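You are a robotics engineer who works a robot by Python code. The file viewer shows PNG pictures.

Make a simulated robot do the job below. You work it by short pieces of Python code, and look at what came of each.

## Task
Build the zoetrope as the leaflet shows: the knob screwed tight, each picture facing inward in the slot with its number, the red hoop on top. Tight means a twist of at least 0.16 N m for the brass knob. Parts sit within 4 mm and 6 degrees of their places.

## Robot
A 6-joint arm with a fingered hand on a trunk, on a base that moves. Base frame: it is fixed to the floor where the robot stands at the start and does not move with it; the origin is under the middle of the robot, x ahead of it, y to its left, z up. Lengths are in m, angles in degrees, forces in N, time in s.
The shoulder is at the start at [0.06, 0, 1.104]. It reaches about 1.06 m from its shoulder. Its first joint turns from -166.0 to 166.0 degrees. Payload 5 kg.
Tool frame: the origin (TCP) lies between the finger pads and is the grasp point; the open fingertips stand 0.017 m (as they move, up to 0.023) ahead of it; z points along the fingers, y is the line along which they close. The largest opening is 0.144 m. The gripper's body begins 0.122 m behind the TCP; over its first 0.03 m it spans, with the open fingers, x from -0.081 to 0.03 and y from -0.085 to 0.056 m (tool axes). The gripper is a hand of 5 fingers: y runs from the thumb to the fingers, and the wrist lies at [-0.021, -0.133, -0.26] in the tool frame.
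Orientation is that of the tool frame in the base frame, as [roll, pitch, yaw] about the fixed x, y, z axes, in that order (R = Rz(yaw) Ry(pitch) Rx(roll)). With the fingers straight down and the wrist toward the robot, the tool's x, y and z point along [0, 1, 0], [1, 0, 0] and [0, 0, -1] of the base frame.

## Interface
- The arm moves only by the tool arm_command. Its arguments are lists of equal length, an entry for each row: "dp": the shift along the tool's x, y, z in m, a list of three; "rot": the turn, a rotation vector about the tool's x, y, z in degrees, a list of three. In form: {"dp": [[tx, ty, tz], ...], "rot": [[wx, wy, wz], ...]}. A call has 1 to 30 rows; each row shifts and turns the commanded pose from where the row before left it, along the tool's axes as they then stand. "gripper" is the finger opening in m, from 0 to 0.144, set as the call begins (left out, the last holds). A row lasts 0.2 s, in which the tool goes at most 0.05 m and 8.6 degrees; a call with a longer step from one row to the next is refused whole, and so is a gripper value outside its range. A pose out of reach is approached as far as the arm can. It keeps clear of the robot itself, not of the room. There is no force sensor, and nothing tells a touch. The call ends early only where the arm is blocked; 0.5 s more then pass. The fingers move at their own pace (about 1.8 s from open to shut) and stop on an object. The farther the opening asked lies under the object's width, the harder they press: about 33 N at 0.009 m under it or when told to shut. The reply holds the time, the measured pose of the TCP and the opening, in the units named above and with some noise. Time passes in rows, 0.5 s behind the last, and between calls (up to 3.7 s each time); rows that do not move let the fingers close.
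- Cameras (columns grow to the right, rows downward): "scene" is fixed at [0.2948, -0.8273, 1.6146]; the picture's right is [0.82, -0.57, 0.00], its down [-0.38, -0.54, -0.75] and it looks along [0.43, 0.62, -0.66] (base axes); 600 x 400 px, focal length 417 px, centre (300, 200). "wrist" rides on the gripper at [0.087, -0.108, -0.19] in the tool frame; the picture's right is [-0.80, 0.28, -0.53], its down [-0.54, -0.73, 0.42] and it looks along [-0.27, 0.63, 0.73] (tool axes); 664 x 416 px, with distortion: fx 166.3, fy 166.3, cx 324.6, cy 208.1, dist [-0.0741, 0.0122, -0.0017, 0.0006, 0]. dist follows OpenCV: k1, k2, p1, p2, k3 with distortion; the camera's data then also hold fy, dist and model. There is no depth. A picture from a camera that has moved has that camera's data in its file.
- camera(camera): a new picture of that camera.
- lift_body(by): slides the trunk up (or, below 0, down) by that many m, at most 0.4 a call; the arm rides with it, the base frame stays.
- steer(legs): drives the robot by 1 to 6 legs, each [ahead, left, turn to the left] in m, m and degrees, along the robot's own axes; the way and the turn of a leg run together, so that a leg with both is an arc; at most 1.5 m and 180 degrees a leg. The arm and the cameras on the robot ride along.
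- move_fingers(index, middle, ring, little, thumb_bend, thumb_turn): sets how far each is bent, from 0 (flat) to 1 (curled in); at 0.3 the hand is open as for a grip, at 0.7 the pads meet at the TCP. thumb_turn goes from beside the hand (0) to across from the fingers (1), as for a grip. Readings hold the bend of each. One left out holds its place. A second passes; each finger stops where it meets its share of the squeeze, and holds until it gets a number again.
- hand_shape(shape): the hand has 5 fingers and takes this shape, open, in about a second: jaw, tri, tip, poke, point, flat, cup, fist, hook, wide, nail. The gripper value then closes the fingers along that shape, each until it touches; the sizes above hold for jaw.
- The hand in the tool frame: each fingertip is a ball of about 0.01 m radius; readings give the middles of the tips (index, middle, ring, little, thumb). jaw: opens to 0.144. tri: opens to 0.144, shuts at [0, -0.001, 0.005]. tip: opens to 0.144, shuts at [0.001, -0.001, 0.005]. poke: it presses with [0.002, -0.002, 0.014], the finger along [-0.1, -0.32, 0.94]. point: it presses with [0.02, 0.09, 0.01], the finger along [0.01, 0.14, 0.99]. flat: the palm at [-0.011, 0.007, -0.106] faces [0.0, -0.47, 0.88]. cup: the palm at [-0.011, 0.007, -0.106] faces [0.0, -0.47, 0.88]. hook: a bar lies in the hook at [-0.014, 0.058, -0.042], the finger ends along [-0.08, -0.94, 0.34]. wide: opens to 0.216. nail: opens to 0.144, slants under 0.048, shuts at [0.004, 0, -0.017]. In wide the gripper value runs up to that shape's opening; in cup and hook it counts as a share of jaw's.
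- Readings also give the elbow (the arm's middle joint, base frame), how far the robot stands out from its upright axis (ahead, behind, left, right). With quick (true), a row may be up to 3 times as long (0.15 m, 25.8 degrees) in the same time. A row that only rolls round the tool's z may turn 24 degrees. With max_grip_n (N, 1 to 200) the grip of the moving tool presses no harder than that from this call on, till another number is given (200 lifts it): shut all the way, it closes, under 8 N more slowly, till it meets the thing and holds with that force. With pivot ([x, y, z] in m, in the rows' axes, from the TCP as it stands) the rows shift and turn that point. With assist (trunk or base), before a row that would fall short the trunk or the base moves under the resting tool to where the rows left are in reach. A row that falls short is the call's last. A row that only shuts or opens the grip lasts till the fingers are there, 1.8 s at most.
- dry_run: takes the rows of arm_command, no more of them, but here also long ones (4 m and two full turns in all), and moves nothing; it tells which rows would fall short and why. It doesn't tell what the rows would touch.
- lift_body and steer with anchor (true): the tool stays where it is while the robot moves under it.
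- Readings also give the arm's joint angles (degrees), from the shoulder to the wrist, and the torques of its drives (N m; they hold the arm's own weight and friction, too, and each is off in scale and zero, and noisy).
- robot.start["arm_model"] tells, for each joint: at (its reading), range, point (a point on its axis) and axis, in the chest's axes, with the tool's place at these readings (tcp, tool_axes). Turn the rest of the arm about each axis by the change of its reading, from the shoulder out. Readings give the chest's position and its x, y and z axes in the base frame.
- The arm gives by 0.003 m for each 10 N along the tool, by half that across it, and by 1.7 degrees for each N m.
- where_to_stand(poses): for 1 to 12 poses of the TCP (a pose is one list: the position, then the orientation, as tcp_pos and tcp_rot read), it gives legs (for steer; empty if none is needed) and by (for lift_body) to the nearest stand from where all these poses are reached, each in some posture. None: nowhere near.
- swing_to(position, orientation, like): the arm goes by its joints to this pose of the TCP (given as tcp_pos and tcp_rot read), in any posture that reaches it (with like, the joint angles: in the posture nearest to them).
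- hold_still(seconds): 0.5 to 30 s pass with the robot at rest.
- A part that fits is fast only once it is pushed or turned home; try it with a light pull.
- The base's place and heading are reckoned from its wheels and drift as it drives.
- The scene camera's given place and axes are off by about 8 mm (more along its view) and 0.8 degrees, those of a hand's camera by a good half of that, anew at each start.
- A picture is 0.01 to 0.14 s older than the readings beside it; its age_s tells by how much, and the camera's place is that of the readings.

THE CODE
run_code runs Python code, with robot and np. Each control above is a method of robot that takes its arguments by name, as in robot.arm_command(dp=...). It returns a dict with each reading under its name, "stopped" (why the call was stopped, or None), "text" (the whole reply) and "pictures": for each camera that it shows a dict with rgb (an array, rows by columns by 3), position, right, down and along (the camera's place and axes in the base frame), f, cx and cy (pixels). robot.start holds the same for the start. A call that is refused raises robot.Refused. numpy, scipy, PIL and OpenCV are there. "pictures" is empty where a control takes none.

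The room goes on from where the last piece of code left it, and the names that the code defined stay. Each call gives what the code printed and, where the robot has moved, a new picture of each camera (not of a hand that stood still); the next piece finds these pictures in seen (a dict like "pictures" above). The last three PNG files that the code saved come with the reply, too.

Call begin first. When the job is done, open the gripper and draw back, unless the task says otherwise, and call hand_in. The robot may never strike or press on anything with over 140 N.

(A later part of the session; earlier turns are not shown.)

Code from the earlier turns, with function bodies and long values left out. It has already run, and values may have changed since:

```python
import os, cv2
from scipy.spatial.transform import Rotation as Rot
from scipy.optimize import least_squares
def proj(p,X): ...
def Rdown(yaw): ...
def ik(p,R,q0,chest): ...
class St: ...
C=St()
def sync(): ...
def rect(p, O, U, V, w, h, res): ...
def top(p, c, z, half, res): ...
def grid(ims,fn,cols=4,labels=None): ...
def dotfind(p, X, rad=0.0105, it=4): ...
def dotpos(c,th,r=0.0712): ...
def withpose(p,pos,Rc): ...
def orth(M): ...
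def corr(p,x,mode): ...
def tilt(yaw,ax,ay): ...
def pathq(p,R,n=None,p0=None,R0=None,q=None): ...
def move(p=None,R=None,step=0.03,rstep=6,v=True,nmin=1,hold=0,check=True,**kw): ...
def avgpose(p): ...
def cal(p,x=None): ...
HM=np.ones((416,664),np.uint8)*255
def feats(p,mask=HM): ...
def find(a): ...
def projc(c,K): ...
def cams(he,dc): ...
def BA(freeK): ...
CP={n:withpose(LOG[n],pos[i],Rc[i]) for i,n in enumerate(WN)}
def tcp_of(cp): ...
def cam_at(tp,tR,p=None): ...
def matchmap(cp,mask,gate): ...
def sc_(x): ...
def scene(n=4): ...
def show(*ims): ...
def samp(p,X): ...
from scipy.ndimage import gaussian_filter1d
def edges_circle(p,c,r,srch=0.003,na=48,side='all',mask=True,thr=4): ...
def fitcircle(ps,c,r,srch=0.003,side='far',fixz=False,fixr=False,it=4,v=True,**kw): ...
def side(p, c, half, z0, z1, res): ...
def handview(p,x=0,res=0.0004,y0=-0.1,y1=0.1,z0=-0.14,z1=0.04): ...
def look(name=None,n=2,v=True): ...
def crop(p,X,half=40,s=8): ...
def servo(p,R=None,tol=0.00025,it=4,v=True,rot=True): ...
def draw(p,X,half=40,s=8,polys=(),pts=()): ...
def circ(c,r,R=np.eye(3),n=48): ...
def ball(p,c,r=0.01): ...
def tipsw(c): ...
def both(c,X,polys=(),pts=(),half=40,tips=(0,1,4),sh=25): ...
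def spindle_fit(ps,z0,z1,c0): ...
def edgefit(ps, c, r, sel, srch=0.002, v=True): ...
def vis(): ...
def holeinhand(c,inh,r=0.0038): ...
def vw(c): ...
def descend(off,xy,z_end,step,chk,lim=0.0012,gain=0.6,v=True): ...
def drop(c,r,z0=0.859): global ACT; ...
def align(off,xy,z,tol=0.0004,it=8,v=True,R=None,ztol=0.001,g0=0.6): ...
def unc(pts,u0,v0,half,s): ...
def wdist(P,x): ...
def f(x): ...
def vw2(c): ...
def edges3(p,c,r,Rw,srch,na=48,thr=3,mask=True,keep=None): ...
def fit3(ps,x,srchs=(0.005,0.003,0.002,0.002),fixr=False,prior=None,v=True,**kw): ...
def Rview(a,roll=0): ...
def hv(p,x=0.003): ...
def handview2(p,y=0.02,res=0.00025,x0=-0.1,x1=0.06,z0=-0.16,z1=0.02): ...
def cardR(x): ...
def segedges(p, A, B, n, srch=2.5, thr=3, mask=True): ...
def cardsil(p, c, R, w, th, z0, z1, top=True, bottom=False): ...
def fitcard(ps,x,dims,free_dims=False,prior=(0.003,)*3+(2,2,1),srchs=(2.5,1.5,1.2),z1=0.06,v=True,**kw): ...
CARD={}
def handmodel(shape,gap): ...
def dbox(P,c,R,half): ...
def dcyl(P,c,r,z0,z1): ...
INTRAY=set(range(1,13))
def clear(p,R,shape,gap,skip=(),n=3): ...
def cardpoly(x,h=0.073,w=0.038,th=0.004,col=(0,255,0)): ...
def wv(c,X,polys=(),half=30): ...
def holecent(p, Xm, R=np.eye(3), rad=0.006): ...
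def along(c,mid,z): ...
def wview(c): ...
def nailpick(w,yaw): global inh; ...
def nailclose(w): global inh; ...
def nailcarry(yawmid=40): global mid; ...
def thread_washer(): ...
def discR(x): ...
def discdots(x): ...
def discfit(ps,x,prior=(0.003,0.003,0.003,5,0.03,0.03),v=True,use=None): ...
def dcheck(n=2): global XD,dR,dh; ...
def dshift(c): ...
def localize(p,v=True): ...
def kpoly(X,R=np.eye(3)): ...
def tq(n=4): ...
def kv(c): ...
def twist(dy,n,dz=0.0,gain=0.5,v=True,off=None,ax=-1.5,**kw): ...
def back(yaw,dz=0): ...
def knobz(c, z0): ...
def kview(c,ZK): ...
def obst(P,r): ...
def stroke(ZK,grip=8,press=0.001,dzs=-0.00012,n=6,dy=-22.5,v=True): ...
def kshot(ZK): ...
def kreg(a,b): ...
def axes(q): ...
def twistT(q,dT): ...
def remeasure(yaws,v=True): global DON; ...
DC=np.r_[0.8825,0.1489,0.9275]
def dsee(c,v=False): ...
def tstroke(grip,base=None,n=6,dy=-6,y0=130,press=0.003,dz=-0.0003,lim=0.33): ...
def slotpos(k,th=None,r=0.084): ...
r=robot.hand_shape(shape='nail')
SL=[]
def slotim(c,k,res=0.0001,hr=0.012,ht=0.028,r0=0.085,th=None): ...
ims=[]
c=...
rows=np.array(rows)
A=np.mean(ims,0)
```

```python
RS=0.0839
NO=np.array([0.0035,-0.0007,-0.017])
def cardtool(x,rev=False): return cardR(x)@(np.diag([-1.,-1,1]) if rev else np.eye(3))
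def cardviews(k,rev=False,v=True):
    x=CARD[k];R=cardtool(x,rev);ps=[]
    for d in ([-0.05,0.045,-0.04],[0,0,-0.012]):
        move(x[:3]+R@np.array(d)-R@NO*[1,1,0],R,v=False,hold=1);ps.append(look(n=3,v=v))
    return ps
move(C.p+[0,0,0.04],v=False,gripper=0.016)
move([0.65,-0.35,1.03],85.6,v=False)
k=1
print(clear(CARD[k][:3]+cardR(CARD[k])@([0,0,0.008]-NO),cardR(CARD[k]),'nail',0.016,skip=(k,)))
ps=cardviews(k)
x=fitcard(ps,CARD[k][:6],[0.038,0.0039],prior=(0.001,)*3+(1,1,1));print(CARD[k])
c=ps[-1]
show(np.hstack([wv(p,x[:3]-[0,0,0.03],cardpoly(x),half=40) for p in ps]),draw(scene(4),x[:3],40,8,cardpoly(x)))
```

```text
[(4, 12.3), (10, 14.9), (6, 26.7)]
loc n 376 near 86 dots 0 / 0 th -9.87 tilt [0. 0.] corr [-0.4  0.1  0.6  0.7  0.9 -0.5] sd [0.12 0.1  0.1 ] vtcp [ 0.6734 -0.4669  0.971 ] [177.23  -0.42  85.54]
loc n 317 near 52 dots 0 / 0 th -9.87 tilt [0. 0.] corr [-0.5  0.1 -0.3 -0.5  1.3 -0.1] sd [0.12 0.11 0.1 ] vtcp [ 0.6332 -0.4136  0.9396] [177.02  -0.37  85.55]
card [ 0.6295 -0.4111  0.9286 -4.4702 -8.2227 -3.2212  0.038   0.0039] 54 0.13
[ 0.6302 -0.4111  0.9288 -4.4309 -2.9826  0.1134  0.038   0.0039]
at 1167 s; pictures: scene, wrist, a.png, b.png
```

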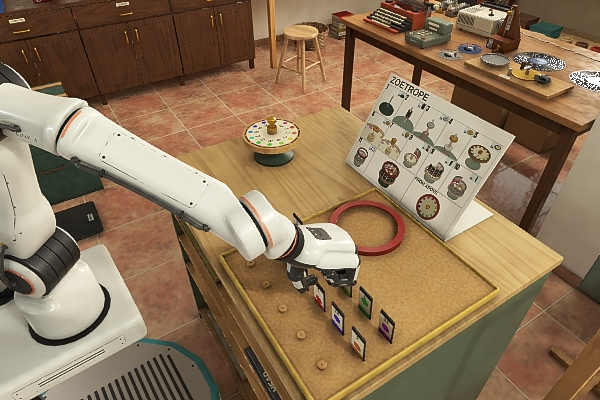

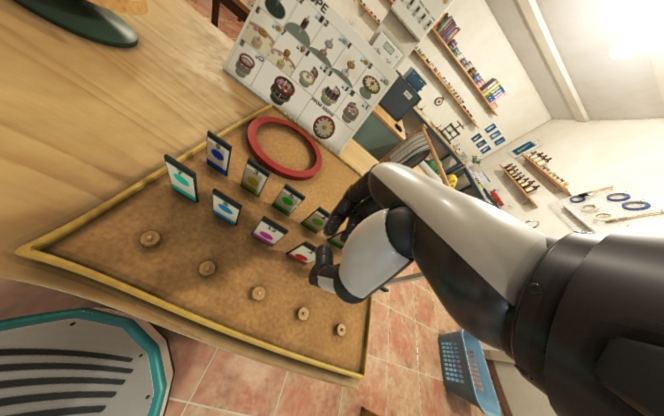

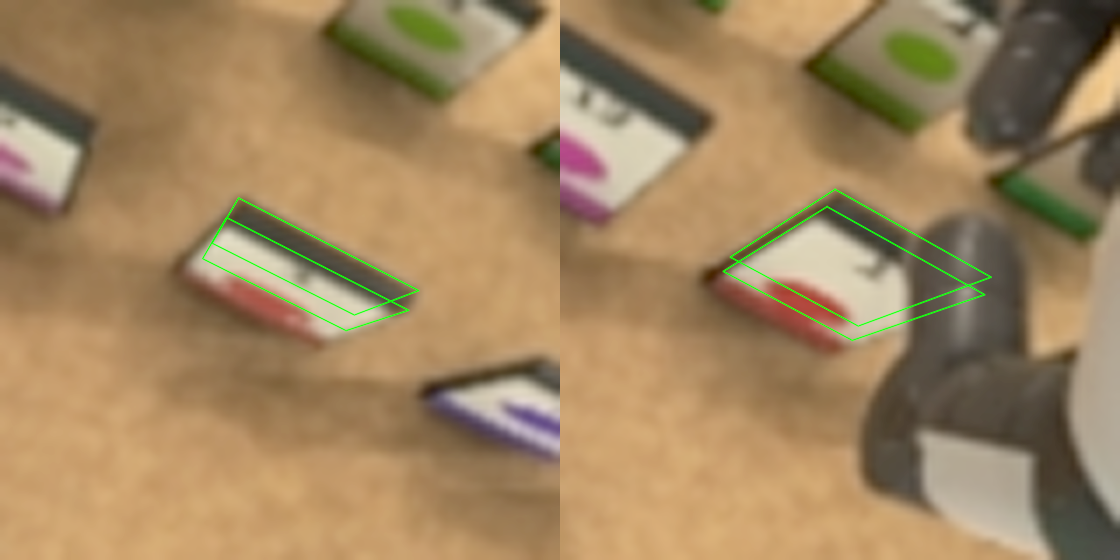

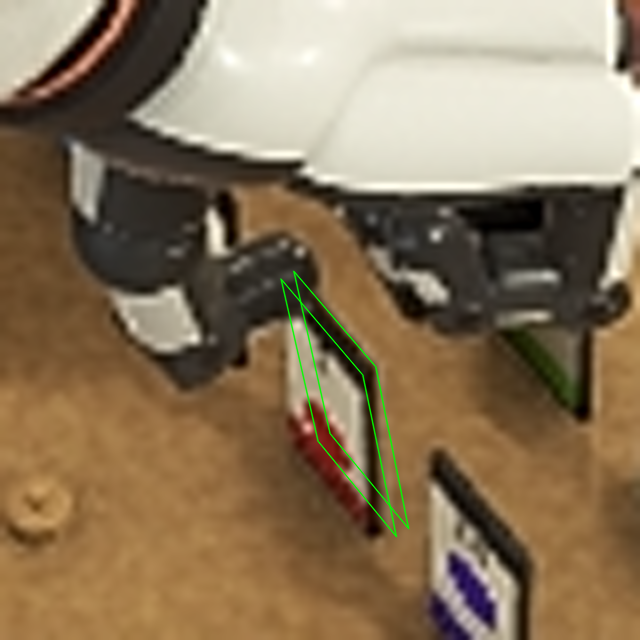

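```python
x=CARD[1];R=cardtool(x)
G=x[:3]+R@[0,0,0.008]
c=align(NO,(G-R[:,2]*0.022)[:2],(G-R[:,2]*0.022)[2],R=R,v=False)
a=wv(c,x[:3]-[0,0,0.02],cardpoly(x),half=30)
move(C.p+R[:,2]*0.022,step=0.006,v=False,hold=1)
c=align(NO,G[:2],G[2],R=R,v=False,tol=0.0005);CP['c1pre']=look(n=3)
show(np.hstack([a,wv(c,x[:3]-[0,0,0.02],cardpoly(x),half=30)]),draw(scene(4),x[:3],40,8,cardpoly(x)));print(tq(2))
```

```text
align 3 err [-0.11 -0.06  0.58] [-0.28  0.03  0.02]
  align 2 err [-0.14 -0.1  -0.44] [-0.24  0.02  0.01]
loc n 279 near 43 dots 0 / 0 th -9.87 tilt [0. 0.] corr [-0.6  0.3 -0.3 -0.2 -0.2  0.1] sd [0.12 0.1  0.11] vtcp [ 0.6321 -0.4145  0.9043] [177.02  -0.36  85.56]
[ -2.425 -22.99   -0.42  -16.03    1.57    0.085   0.1  ]
at 1173 s; pictures: scene, wrist, a.png, b.png
```

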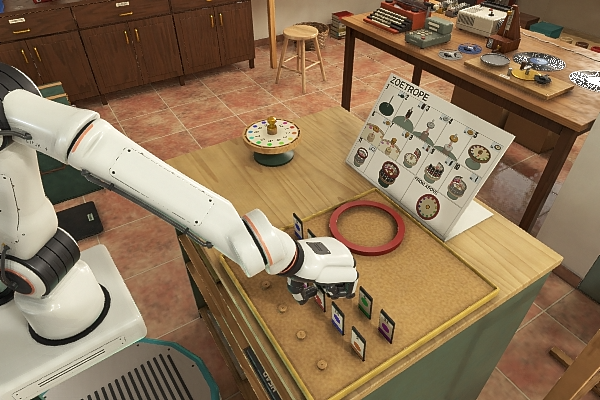

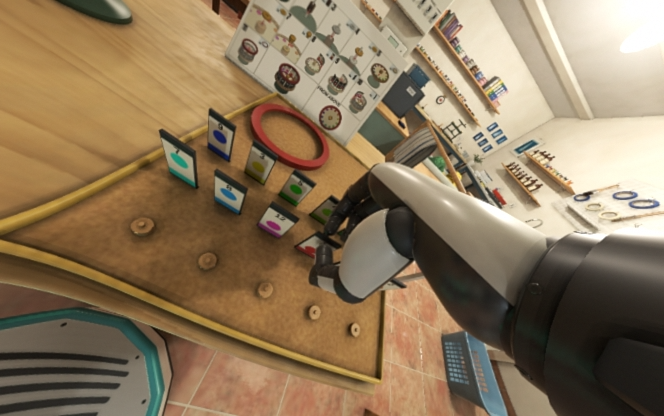

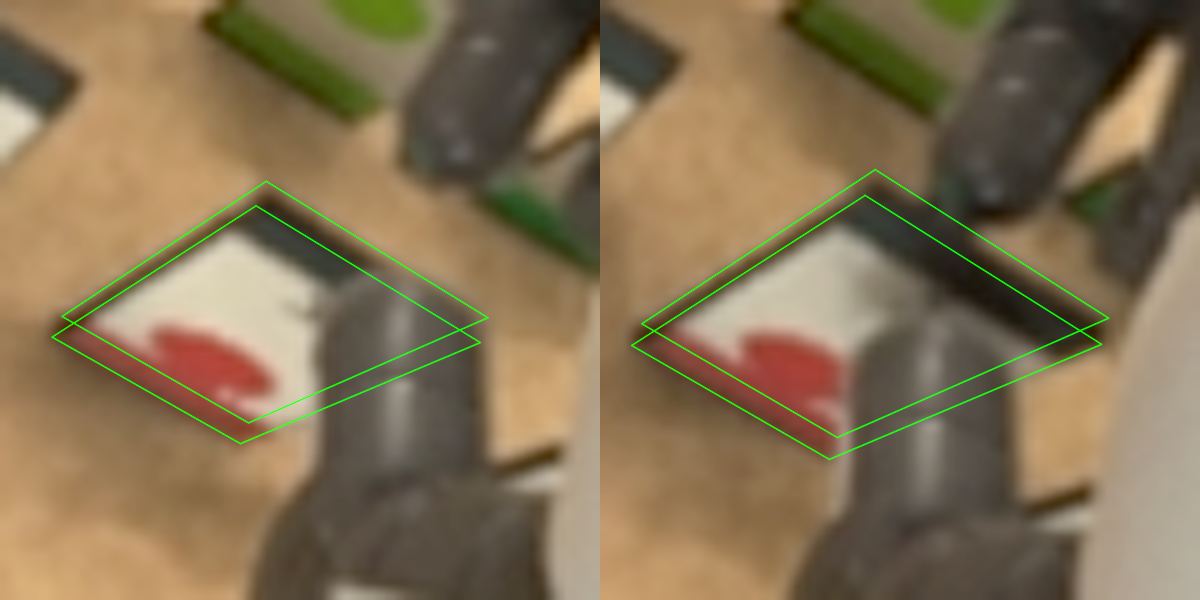

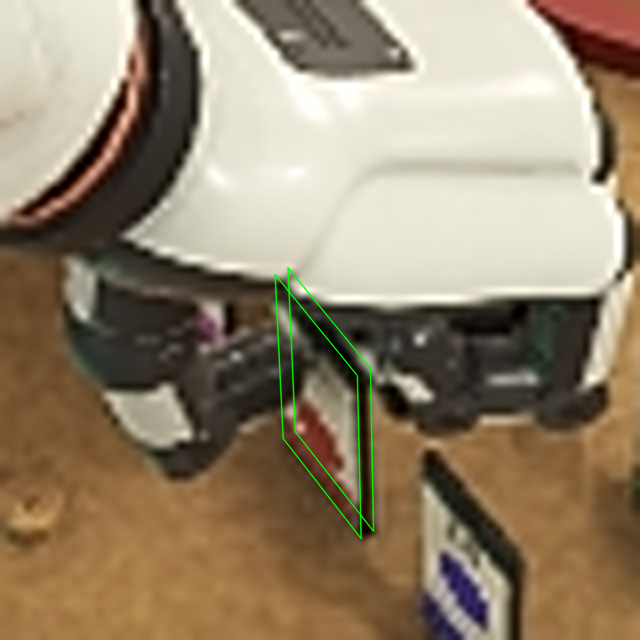

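```python
move(gripper=0.0,max_grip_n=8,hold=4);print(C.last['fingertips'])
c=look('c1g',n=3);a=wv(c,x[:3]-[0,0,0.02],cardpoly(x),half=30);print(tq(2))
Rc0=c['vR'].T@cardR(x);pc0=c['vR'].T@(x[:3]-c['vp']);print(pc0,np.degrees(Rot.from_matrix(Rc0).as_rotvec()))
for i in range(5):
    move(C.p-R[:,2]*0.004,v=False);print(C.last['joint torques'],C.last['finger_gap'])
move(C.p+[0,0,0.01],v=False)
c=look('c1h',n=3)
def wpoly(c,pc,Rc,h=0.08,w=0.038,th=0.004,col=(0,255,0)):
    R=c['vR']@Rc;X=c['vp']+c['vR']@pc;P=lambda a,b,c_:X+R@[a*w/2,b*th/2,c_*h]
    return [(np.array([P(-1,s,0),P(1,s,0),P(1,s,1),P(-1,s,1),P(-1,s,0)]),col) for s in(1,-1)]
Xc=c['vp']+c['vR']@(pc0+[0,0,0.02]);pl=wpoly(c,pc0,Rc0)
show(np.hstack([a,wv(c,Xc,pl,half=30)]),draw(scene(4),Xc,40,8,pl))
```

```text
t 1175.3 tcp [0.6335, -0.4149, 0.9048] [177.0, -0.3, 85.6] err mm [ 5.1  1.3 -0.3] deg [ 0.18 -0.03  0.03] gap 0.0005 q [50.3, 8.9, 0.0, 113.0, 36.5, 44.8, -90.9] 
[[0.0056, 0.0101, -0.0159], [-0.0122, -0.003, -0.0819], [-0.035, -0.0069, -0.0932], [-0.0524, -0.0077, -0.1], [0.0027, -0.011, -0.0181]]
loc n 291 near 52 dots 0 / 0 th -9.87 tilt [0. 0.] corr [-0.6  0.2 -0.4 -0.1 -0.  -1.3] sd [0.12 0.11 0.1 ] vtcp [ 0.6322 -0.4146  0.9042] [177.    -0.37  85.54]
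[ -2.26  -23.27   -0.13  -16.07    1.51    0.11    0.095]
[ 0.0035 -0.0009 -0.0246] [ 0.0132 -0.2503 -0.042 ]
[-2.34, -23.44, -0.1, -16.0, 1.41, -0.01, 0.21] 0.0004
[-1.79, -23.29, -0.21, -15.89, 1.55, 0.14, 0.11] 0.0004
[-2.01, -23.54, -0.16, -16.32, 1.54, 0.16, 0.14] 0.0004
[-1.95, -22.83, -0.45, -16.13, 1.57, 0.11, 0.18] 0.0003
[-2.11, -22.47, -0.59, -16.32, 1.68, 0.05, 0.14] 0.0003
loc n 335 near 49 dots 0 / 0 th -9.87 tilt [0. 0.] corr [ 0.1  0.2  0.1 -0.7  0.2  0.9] sd [0.11 0.1  0.1 ] vtcp [ 0.6316 -0.4139  0.9362] [177.    -0.28  85.55]
at 1180 s; pictures: scene, wrist, a.png, b.png
```

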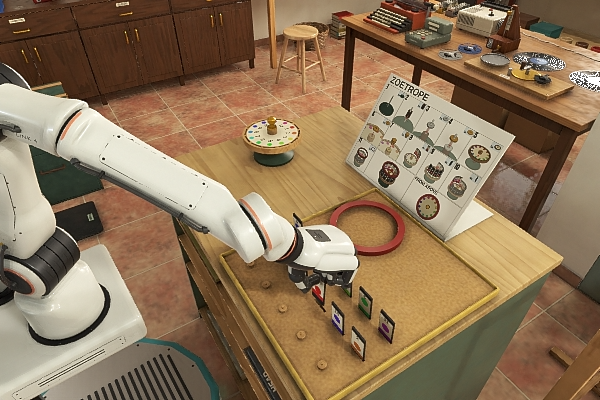

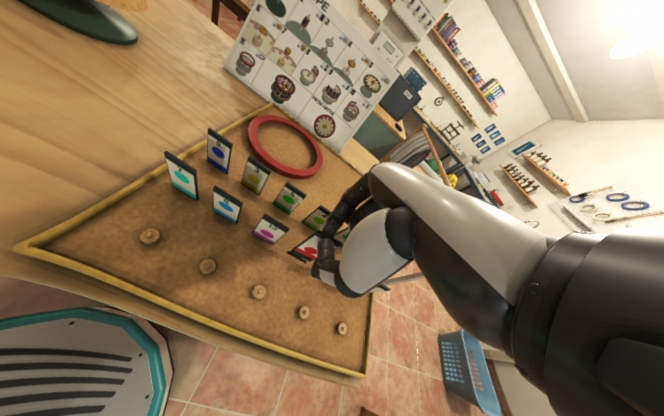

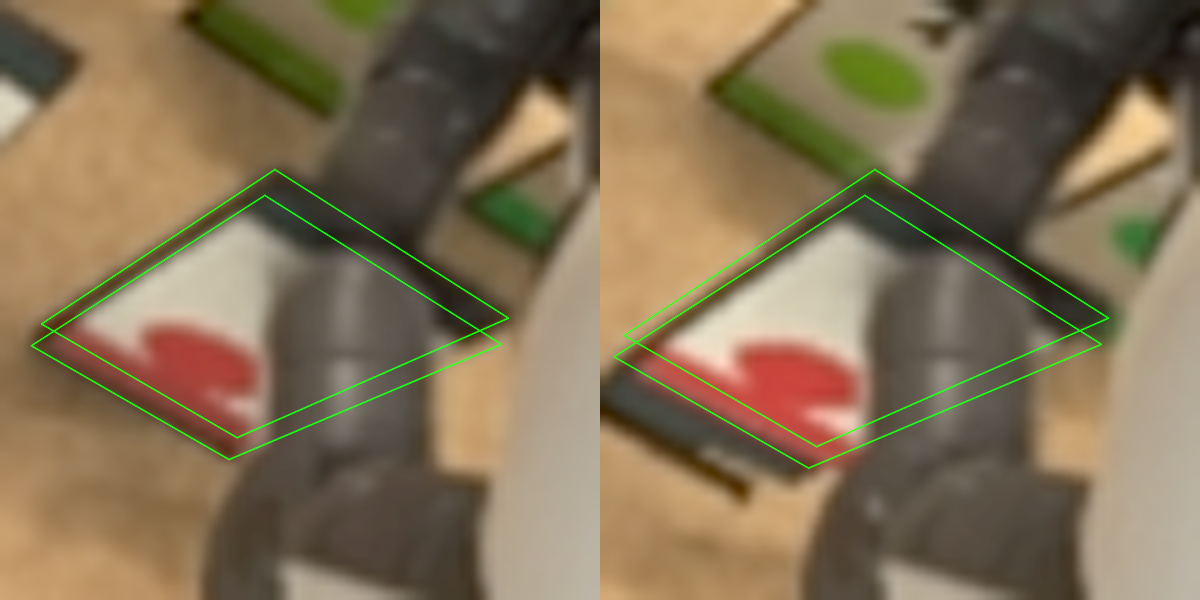

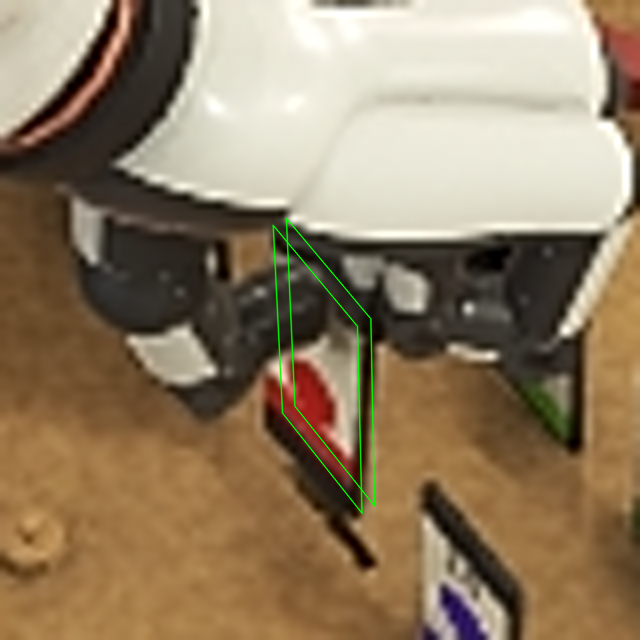

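```python
INTRAY.discard(1);drop(CARD[1],0.03)
move(C.p+[0,0,0.1],v=False)
V=[]
for p,y in (([0.6,-0.45,1.2],130),([0.6,-0.45,1.2],85),([0.6,-0.45,1.2],45)):
    move(p,tilt(y,0,0),v=False,hold=2);c=look(n=3);s=scene(4);V.append((c,s));print(c['tips'][[0,4]])
show(np.hstack([draw(s,c['vp']+c['vR']@[0,0,0.02],45,6,wpoly(c,pc0,Rc0,h=0.085)) for c,s in V]),np.hstack([wv(c,c['vp']+c['vR']@[0,0,0.02],wpoly(c,pc0,Rc0,h=0.085),half=30) for c,s in V]))
```

```text
loc n 217 near 3 dots 0 / 0 th -9.87 tilt [0. 0.] corr [ 1.3 -0.7 -0.7  0.1 -0.1 -0.8] sd [0.26 0.27 0.25] vtcp [ 0.6035 -0.4508  1.2001] [179.67  -0.19 130.23]
[[ 0.0056  0.0101 -0.0159]
 [ 0.0027 -0.011  -0.0181]]
loc n 355 near 16 dots 0 / 0 th -9.87 tilt [0. 0.] corr [-0.3 -0.1  0.3  1.5  0.8 -0.2] sd [0.17 0.17 0.17] vtcp [ 0.602  -0.4488  1.2   ] [179.89  -0.31  84.94]
[[ 0.0056  0.0101 -0.0159]
 [ 0.0027 -0.011  -0.0181]]
loc n 237 near 26 dots 0 / 0 th -9.87 tilt [0. 0.] corr [-0.8 -0.4  0.5  0.5 -1.4 -0.7] sd [0.21 0.15 0.18] vtcp [ 0.6032 -0.4489  1.1992] [-179.89    0.09   45.25]
[[ 0.0056  0.0101 -0.0159]
 [ 0.0034 -0.0102 -0.0182]]
at 1188 s; pictures: scene, wrist, a.png, b.png
```

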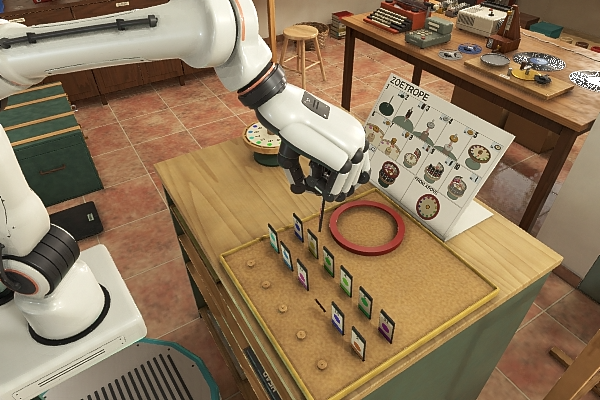

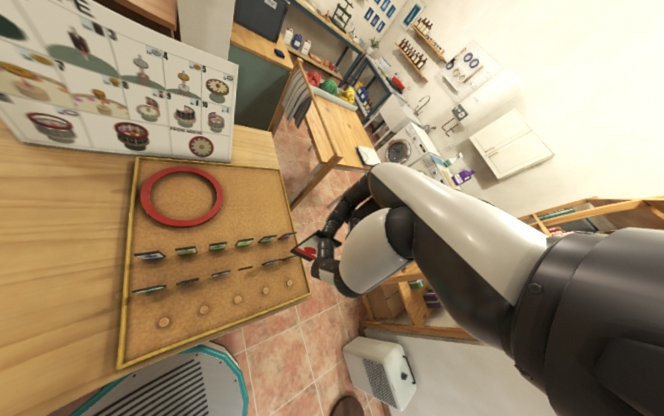

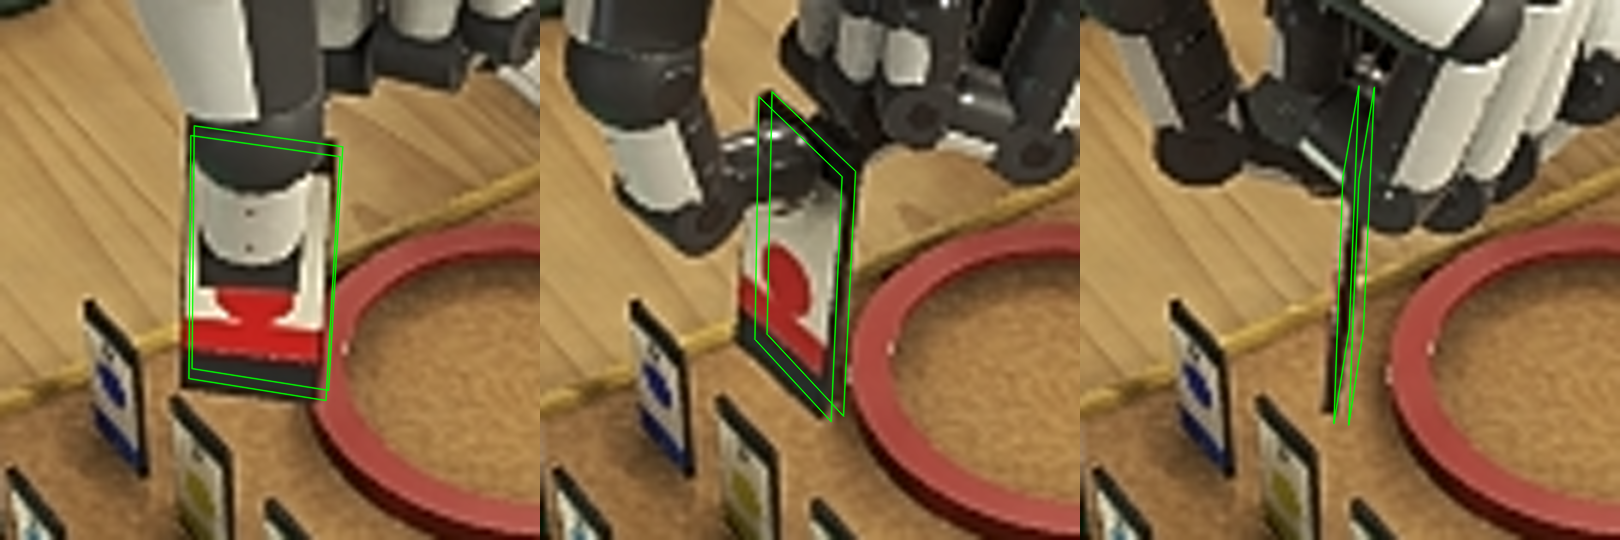

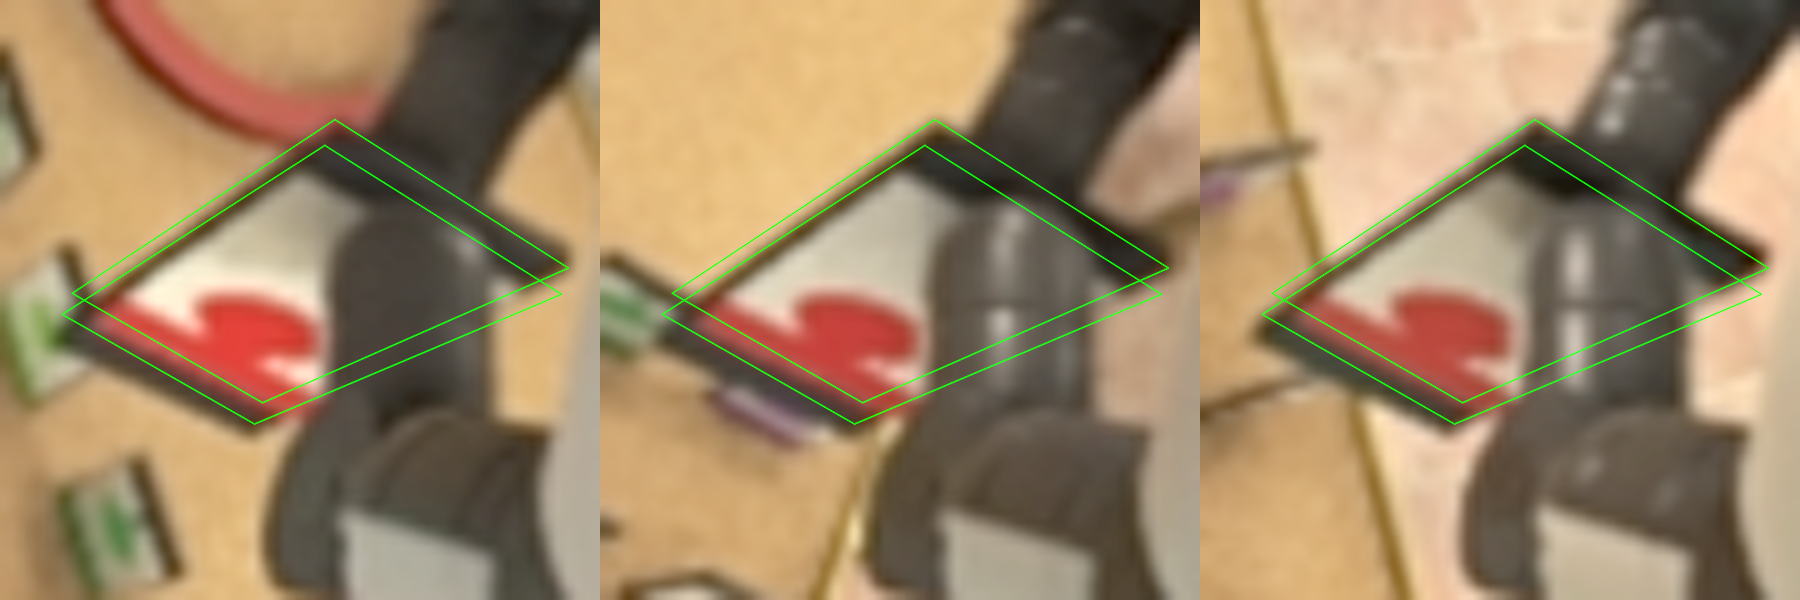

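```python
def boxedges(e,w,th,h):
    # e: camera in card frame; silhouette edges in unit coords
    vis={(0,1):e[0]>w/2,(0,-1):e[0]<-w/2,(1,1):e[1]>th/2,(1,-1):e[1]<-th/2,(2,0):e[2]<0,(2,1):e[2]>h};o=[]
    for sx in(1,-1):
        for sy in(1,-1):
            if vis[0,sx]!=vis[1,sy]: o.append(([sx,sy,0.03],[sx,sy,0.97],28,'side'))
    for z in(0,1):
        for sy in(1,-1):
            if vis[1,sy]!=vis[2,z]: o.append(([-0.9,sy,z],[0.9,sy,z],16,'top' if z==0 else 'bot'))
    return [(np.array(a,float),np.array(b,float),n,nm) for a,b,n,nm in o]
def darkedges(p,P,Pd,Pin,srch,dark=95,con=45):
    u=proj(p,P);d=proj(p,P+Pd*0.001)-u;d/=np.linalg.norm(d,axis=1,keepdims=True)+1e-12
    nn=np.stack([-d[:,1],d[:,0]],1);nn*=np.sign(((u-proj(p,Pin))*nn).sum(1))[:,None]
    m=srch+1.6;s=np.linspace(-m,m,int(20*m)+1);ds=s[1]-s[0];uv=(u[:,None]+nn[:,None]*s[None,:,None]).astype(np.float32)
    v=cv2.remap(p['rgb'].astype(np.float32),uv[...,0],uv[...,1],cv2.INTER_CUBIC)@np.array([0.45,0.4,0.15])
    g=gaussian_filter1d(v,2.5,axis=1,order=1);o=[];w=int(1.4/ds)
    for i in range(len(u)):
        k=w+g[i,w:-w].argmax()
        if k<=w or k>=len(s)-w-1: continue
        lo=v[i,k-w:k].min();hi=v[i,k:k+w+1].max()
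        if lo>dark or hi-lo<con: continue
        dd=0.5*(g[i,k-1]-g[i,k+1])/(g[i,k-1]-2*g[i,k]+g[i,k+1]-1e-9)
        o.append((i,u[i]+nn[i]*(s[k]+dd*ds),nn[i]))
    return o
def fitbox(views,x,prior,srchs=(3,1.5,1),v=True,zmax=1.0,fs=0.2):
    # views: (camera, origin, axes) of the frame in which x=[top centre, rotvec, h, w, th, bias] is given
    x=np.array(x,float);xp=x.copy();prior=np.array(prior,float)
    def W(x,L,o,A): return o+(x[:3]+(L*[x[7]/2,x[8]/2,x[6]])@Rot.from_rotvec(x[3:6]).as_matrix().T)@A.T
    for srch in srchs:
        D=[]
        for p,o,A in views:
            Rw=A@Rot.from_rotvec(x[3:6]).as_matrix();e=Rw.T@(p['position']-o-A@x[:3]);L=[];U=[];N=[];nm_=[]
            for a,b,n,nm in boxedges(e,x[7],x[8],x[6]):
                LL=a+((np.arange(n)+0.5)/n)[:,None]*(b-a);LL=LL[LL[:,2]<=zmax]
                if not len(LL): continue
                dd=Rw@((b-a)/np.linalg.norm(b-a))
                for i,u,nn in darkedges(p,W(x,LL,o,A),dd,W(x,np.array([[0,0,0.5]]),o,A),srch): L.append(LL[i]);U.append(u);N.append(nn);nm_.append(nm)
            if L: D.append((p,o,A,np.array(L),np.array(U),np.array(N),nm_))
        def r(x): return np.concatenate([((proj(p,W(x,L,o,A))-U)*N).sum(1)+x[9] for p,o,A,L,U,N,_ in D])
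        s=least_squares(lambda x:r(x),x,max_nfev=1) if False else None
        wt=np.ones(len(r(x)))
        for it in range(4):
            e=r(x);wt=1/np.sqrt(1+(e/(fs*(4,2,1,1)[it]*max(1,srch/1.5)))**2)
            s=least_squares(lambda x:np.r_[r(x)*wt/0.25,(x-xp)/prior],x,x_scale=[0.001]*3+[0.02]*3+[0.001]*3+[0.3]);x=s.x
    e=r(x);sd=np.sqrt(np.diag(np.linalg.inv(s.jac.T@s.jac)));C.fb=D;C.fe=e
    if v: print('box p',(x[:3]*1000).round(2),'rot',np.degrees(x[3:6]).round(2),'dims',(x[6:9]*1000).round(2),'bias %.2f'%x[9],'n',len(e),(abs(e)<0.3).sum(),'med %.2f'%np.median(abs(e)),'sd',(sd[:3]*1000).round(2),np.degrees(sd[3:6]).round(2),(sd[6:9]*1000).round(2))
    return x
def bpoly(x,o,A,col=(0,255,0)): return wpoly(dict(vp=o,vR=A),x[:3],Rot.from_rotvec(x[3:6]).as_matrix(),x[6],x[7],x[8],col)
x0=np.r_[pc0,np.radians([2.5,0,4]),0.083,0.038,0.004,0]
VW=[(c,c['vp'],c['vR']) for c,s in V];VS=[(s,c['vp'],c['vR']) for c,s in V]
pr=[0.001]*3+[0.1]*3+[0.005,0.002,0.001,0.3]
xa=fitbox(VW+VS,x0,pr);xb=fitbox(VS,x0,pr);xc=fitbox(VW,xa,[0.001,0.001,0.0003]+[0.1]*3+[1e-5,1e-5,1e-5,0.001])
robot.hold_still(seconds=0.5)
show(np.hstack([draw(s,c['vp']+c['vR']@[0,0,0.02],45,6,bpoly(xa,c['vp'],c['vR'])) for c,s in V]),np.hstack([wv(c,c['vp']+c['vR']@[0,0,0.02],bpoly(xa,c['vp'],c['vR']),half=30) for c,s in V]))
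```

```text
box p [  3.72   0.07 -25.84] rot [ 3.93  0.55 -5.23] dims [85.36 37.83  3.25] bias 0.06 n 334 240 med 0.18 sd [0.09 0.11 0.21] [0.11 0.11 0.2 ] [0.36 0.32 0.35]
box p [  4.53   0.74 -25.57] rot [ 4.12  0.34 -3.64] dims [85.67 38.72  3.76] bias -0.06 n 177 124 med 0.17 sd [0.15 0.17 0.37] [0.17 0.16 0.4 ] [0.47 0.41 0.5 ]
box p [  3.68   0.2  -25.87] rot [ 4.05  0.16 -4.57] dims [85.36 37.83  3.25] bias 0.06 n 169 130 med 0.17 sd [0.18 0.23 0.28] [0.12 0.16 0.27] [0.01 0.01 0.01]
at 1189 s; pictures: scene, wrist, a.png, b.png
```

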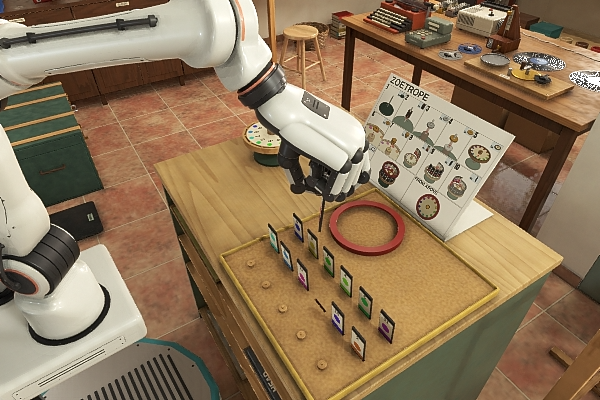

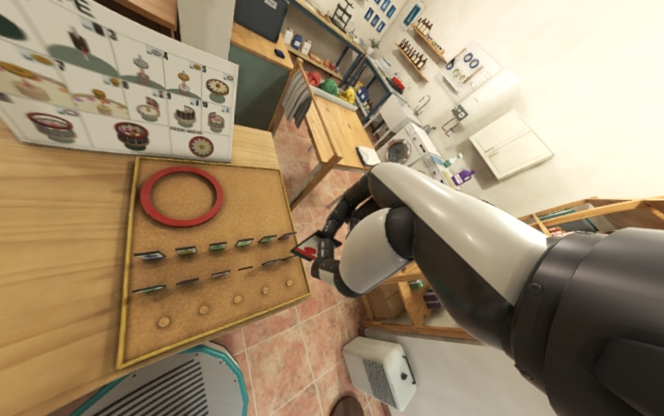

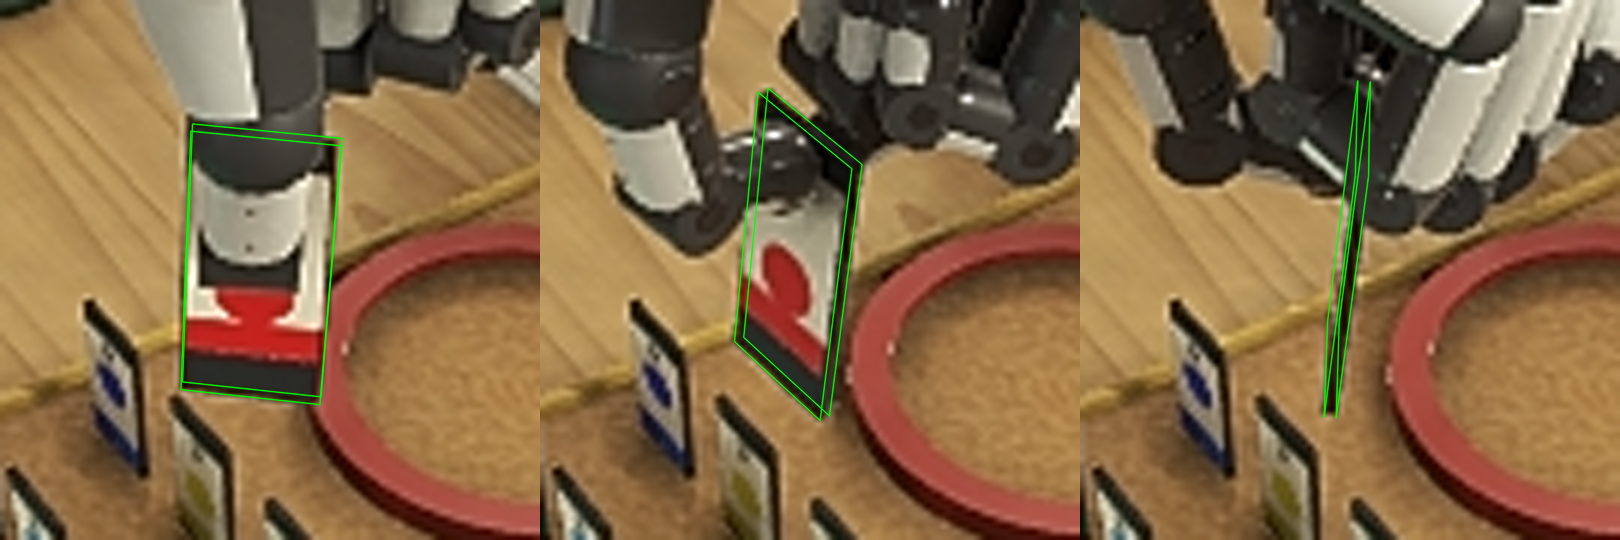

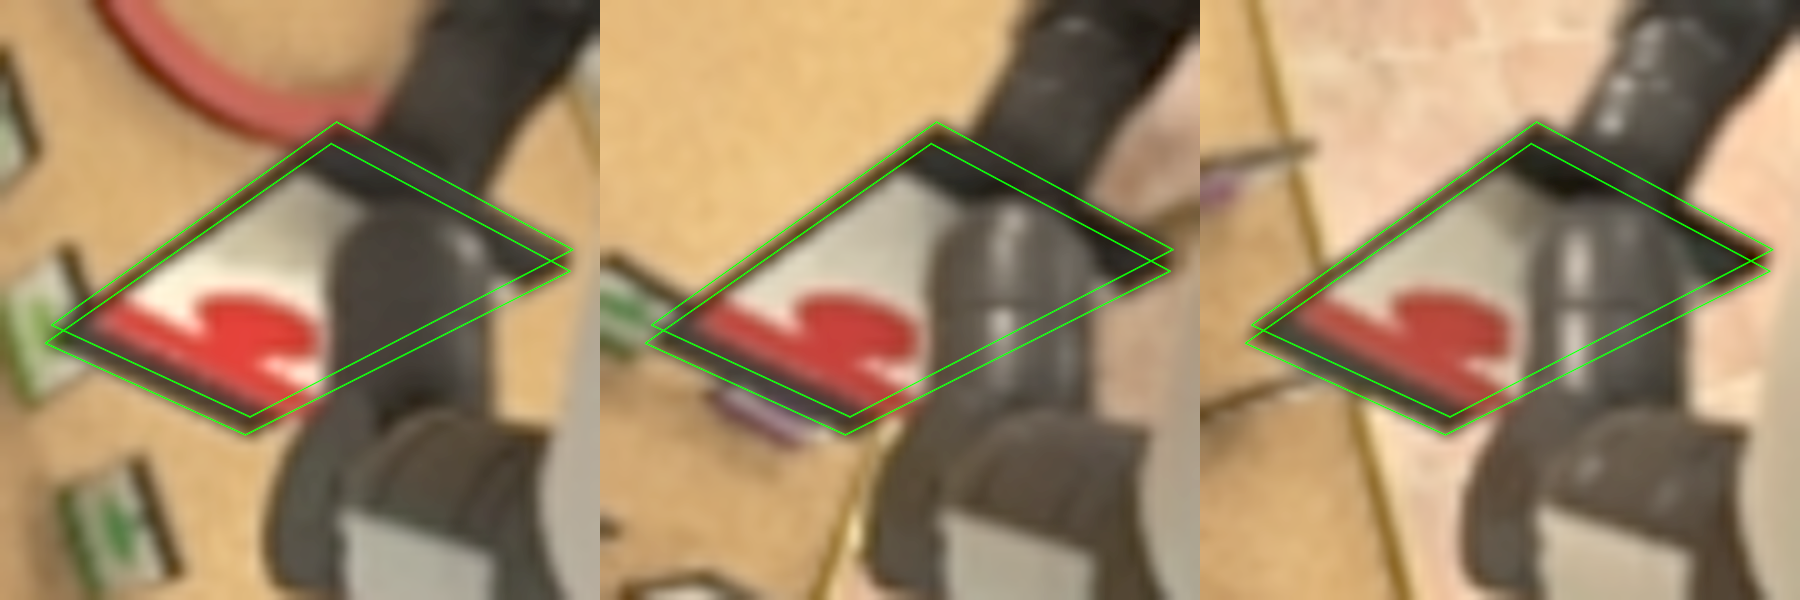

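```python
H=xc.copy();H[6:9]=[0.0853,0.038,0.0038]
def slotframe(k,th=None):
    a=(C.th if th is None else th)-30*(k-1);return slotpos(k,th,RS),Rdown(a+90)
def handpose(k,H,dz,rev=False,d=(0,0),rot=(0,0,0)):
    S,Rs=slotframe(k);Rs=Rs@(np.diag([-1.,-1,1]) if rev else np.eye(3))
    Rh=Rot.from_rotvec(H[3:6]).as_matrix();B=H[:3]+Rh[:,2]*H[6]
    R=Rs@Rot.from_rotvec(np.radians(rot)).as_matrix()@Rh.T
    return S+[0,0,dz]+Rs@[d[0],d[1],0]-R@B,R,B
def slotpoly(k,col=(0,255,255)):
    S,Rs=slotframe(k);return [(np.array([S+Rs@[a*0.0194,b*0.0024,0] for a,b in((-1,-1),(1,-1),(1,1),(-1,1),(-1,-1))]),col)]
sync()
p,R,B=handpose(1,H,0.10)
move([0.8,-0.1,1.15],R,v=False)
move(p+[0,-0.12,0],R,v=False,hold=2);c=look('c1t',n=4)
pr=[0.0007,0.0007,0.0003]+[0.1]*3+[1e-5,1e-5,1e-5,0.001]
x1=fitbox([(c,c['vp'],c['vR'])],H,pr);a=wv(c,c['vp']+c['vR']@[0,0,0.02],bpoly(x1,c['vp'],c['vR']),half=30)
move(p,R,v=False);move(p-[0,0,0.08],R,v=False,hold=2);c=look(n=4)
x2=fitbox([(c,c['vp'],c['vR'])],H,pr);s=scene(4)
pl=bpoly(x2,c['vp'],c['vR'])+slotpoly(1)
show(np.hstack([a,wv(c,c['vp']+c['vR']@[0,0,0.03],pl,half=30)]),draw(s,c['vp']+c['vR']@[0,0,0.03],30,10,pl))
```

```text
loc n 168 near 26 dots 12 / 12 th -9.84 tilt [-0.04 -0.02] corr [ 0.2 -0.6  0.5  0.2  0.7  0.2] sd [0.09 0.08 0.17] vtcp [0.9662 0.0073 1.0881] [175.9    0.11  75.32]
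box p [  3.73   0.22 -25.81] rot [ 3.53  0.07 -4.55] dims [85.3 38.   3.8] bias 0.06 n 57 48 med 0.15 sd [0.24 0.27 0.28] [0.17 0.23 0.47] [0.01 0.01 0.01]
loc n 159 near 7 dots 12 / 12 th -9.83 tilt [0.22 0.12] corr [ 0.3 -0.  -0.7 -0.2 -0.1  0.2] sd [0.07 0.08 0.17] vtcp [0.9687 0.1302 1.0068] [175.9    0.09  75.28]
box p [  3.78   0.22 -25.79] rot [ 3.48  0.04 -4.4 ] dims [85.3 38.   3.8] bias 0.06 n 57 52 med 0.11 sd [0.23 0.26 0.28] [0.16 0.22 0.46] [0.01 0.01 0.01]
at 1197 s; pictures: scene, wrist, a.png, b.png
```

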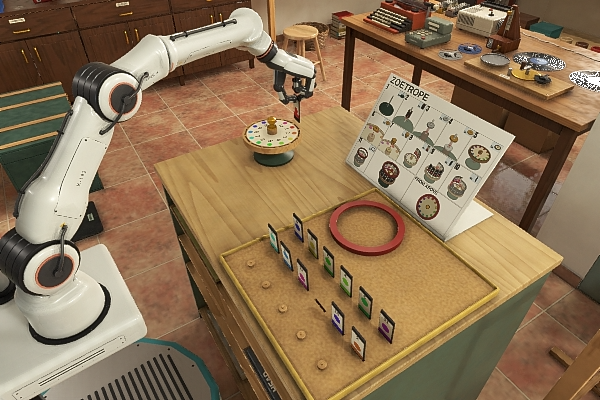

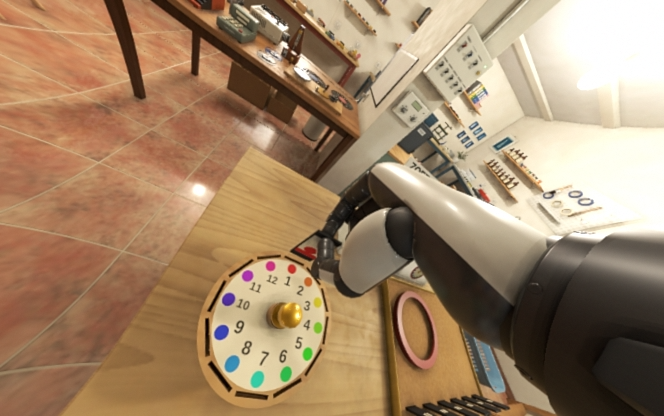

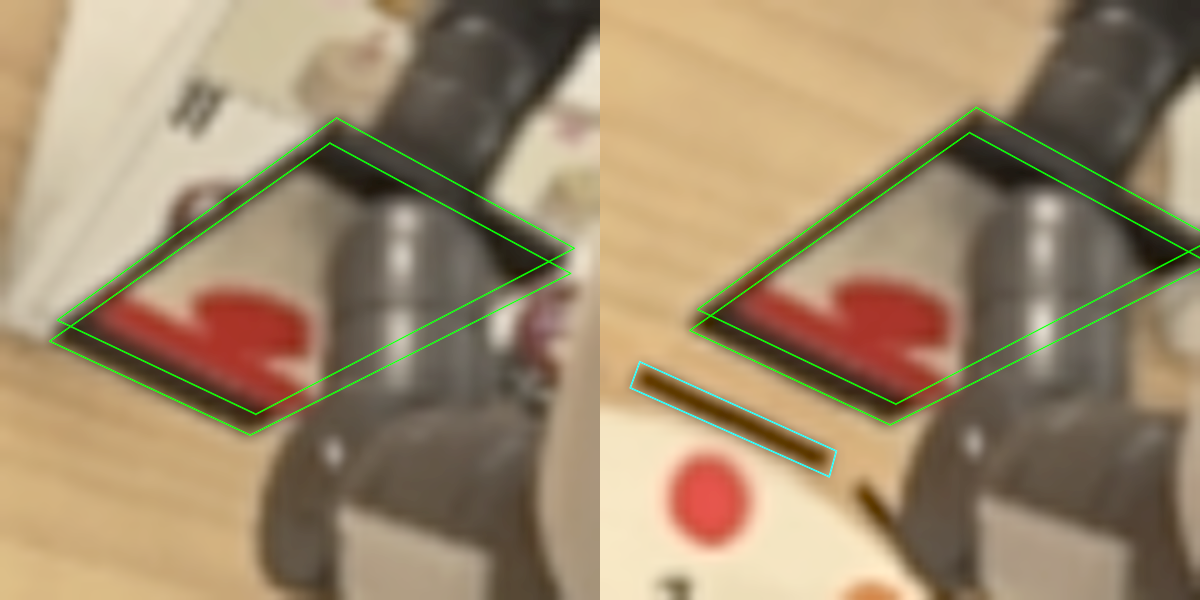

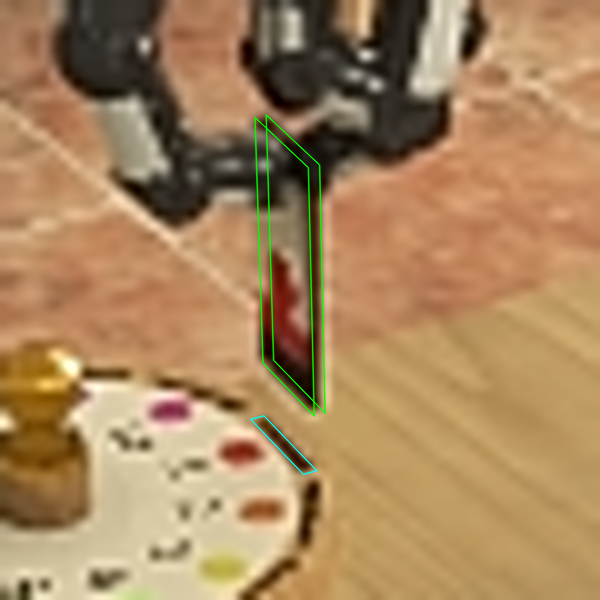

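```python
H=(x1+x2)/2
def cardstate(c,k,H,rev=False):
    S,Rs=slotframe(k);Rs=Rs@(np.diag([-1.,-1,1]) if rev else np.eye(3))
    Rh=Rot.from_rotvec(H[3:6]).as_matrix();B=c['vp']+c['vR']@(H[:3]+Rh[:,2]*H[6])
    e=Rs.T@(B-S);e[2]*=-1
    return e*1000,np.degrees(Rot.from_matrix(Rs.T@c['vR']@Rh).as_rotvec())
def cview(c,k,H,half=24):
    pl=bpoly(H,c['vp'],c['vR'])+slotpoly(k);return wv(c,c['vp']+c['vR']@[0.006,-0.005,0.025],pl,half=half)
p,R,B=handpose(1,H,0.008);S=slotframe(1)[0]
c=align(B,S[:2],S[2]+0.008,R=R,v=False,tol=0.001);c=look(n=4)
x3=fitbox([(c,c['vp'],c['vR'])],H,pr);print(cardstate(c,1,x3));ims=[cview(c,1,H,30)]
c=align(B,S[:2],S[2]+0.003,R=R,v=True,tol=0.0003,ztol=0.0007,it=10);c=look(n=4);print(cardstate(c,1,H));ims.append(cview(c,1,H,30))
Tf=tq(3);print(Tf)
show(np.hstack(ims))
```

```text
align 3 err [ 0.3  -0.18 -0.8 ] [ 0.11  0.06 -0.08]
loc n 178 near 14 dots 11 / 11 th -9.82 tilt [0.15 0.06] corr [ 0.3  0.8  0.2 -0.2 -0.2  0.5] sd [0.07 0.08 0.16] vtcp [0.9652 0.131  0.9959] [176.42   0.01  75.79]
box p [  3.8    0.59 -25.82] rot [ 6.5   1.86 -5.82] dims [85.3 38.   3.8] bias 0.06 n 61 49 med 0.12 sd [0.22 0.26 0.28] [0.18 0.25 0.44] [0.01 0.01 0.01]
(array([ 2.89  , -4.3436,  9.0302]), array([ 2.8636,  1.7756, -1.4819]))
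  align 0 err [ 0.3  -0.17 -5.77] [ 0.11  0.05 -0.09]
  align 1 err [ 1.35  0.47 -0.03] [ 0.1   0.06 -0.09]
  align 2 err [0.52 1.58 1.12] [ 0.12  0.05 -0.11]
  align 3 err [-0.22 -0.43 -0.14] [ 0.1   0.02 -0.08]
  align 4 err [-0.68 -0.03  0.45] [ 0.11  0.06 -0.1 ]
  align 5 err [-0.77 -0.08  0.66] [ 0.11  0.04 -0.09]
  align 6 err [0.52 0.05 0.43] [ 0.1   0.06 -0.09]
  align 7 err [0.63 0.06 0.41] [ 0.12  0.04 -0.1 ]
  align 8 err [ 0.12 -0.19 -0.58] [ 0.12  0.02 -0.08]
loc n 173 near 13 dots 10 / 11 th -9.84 tilt [0.12 0.1 ] corr [-0.2 -0.5 -0.5 -0.3  1.1 -0.2] sd [0.07 0.08 0.16] vtcp [0.9654 0.1309 0.9906] [176.45   0.02  75.78]
(array([ 0.1754, -0.1513,  3.5731]), array([-0.046 , -0.1093, -0.0886]))
[ -2.2133 -36.4767  -0.1033 -17.9233  -1.2067  -2.0567   0.1433]
at 1206 s; pictures: scene, wrist, a.png
```

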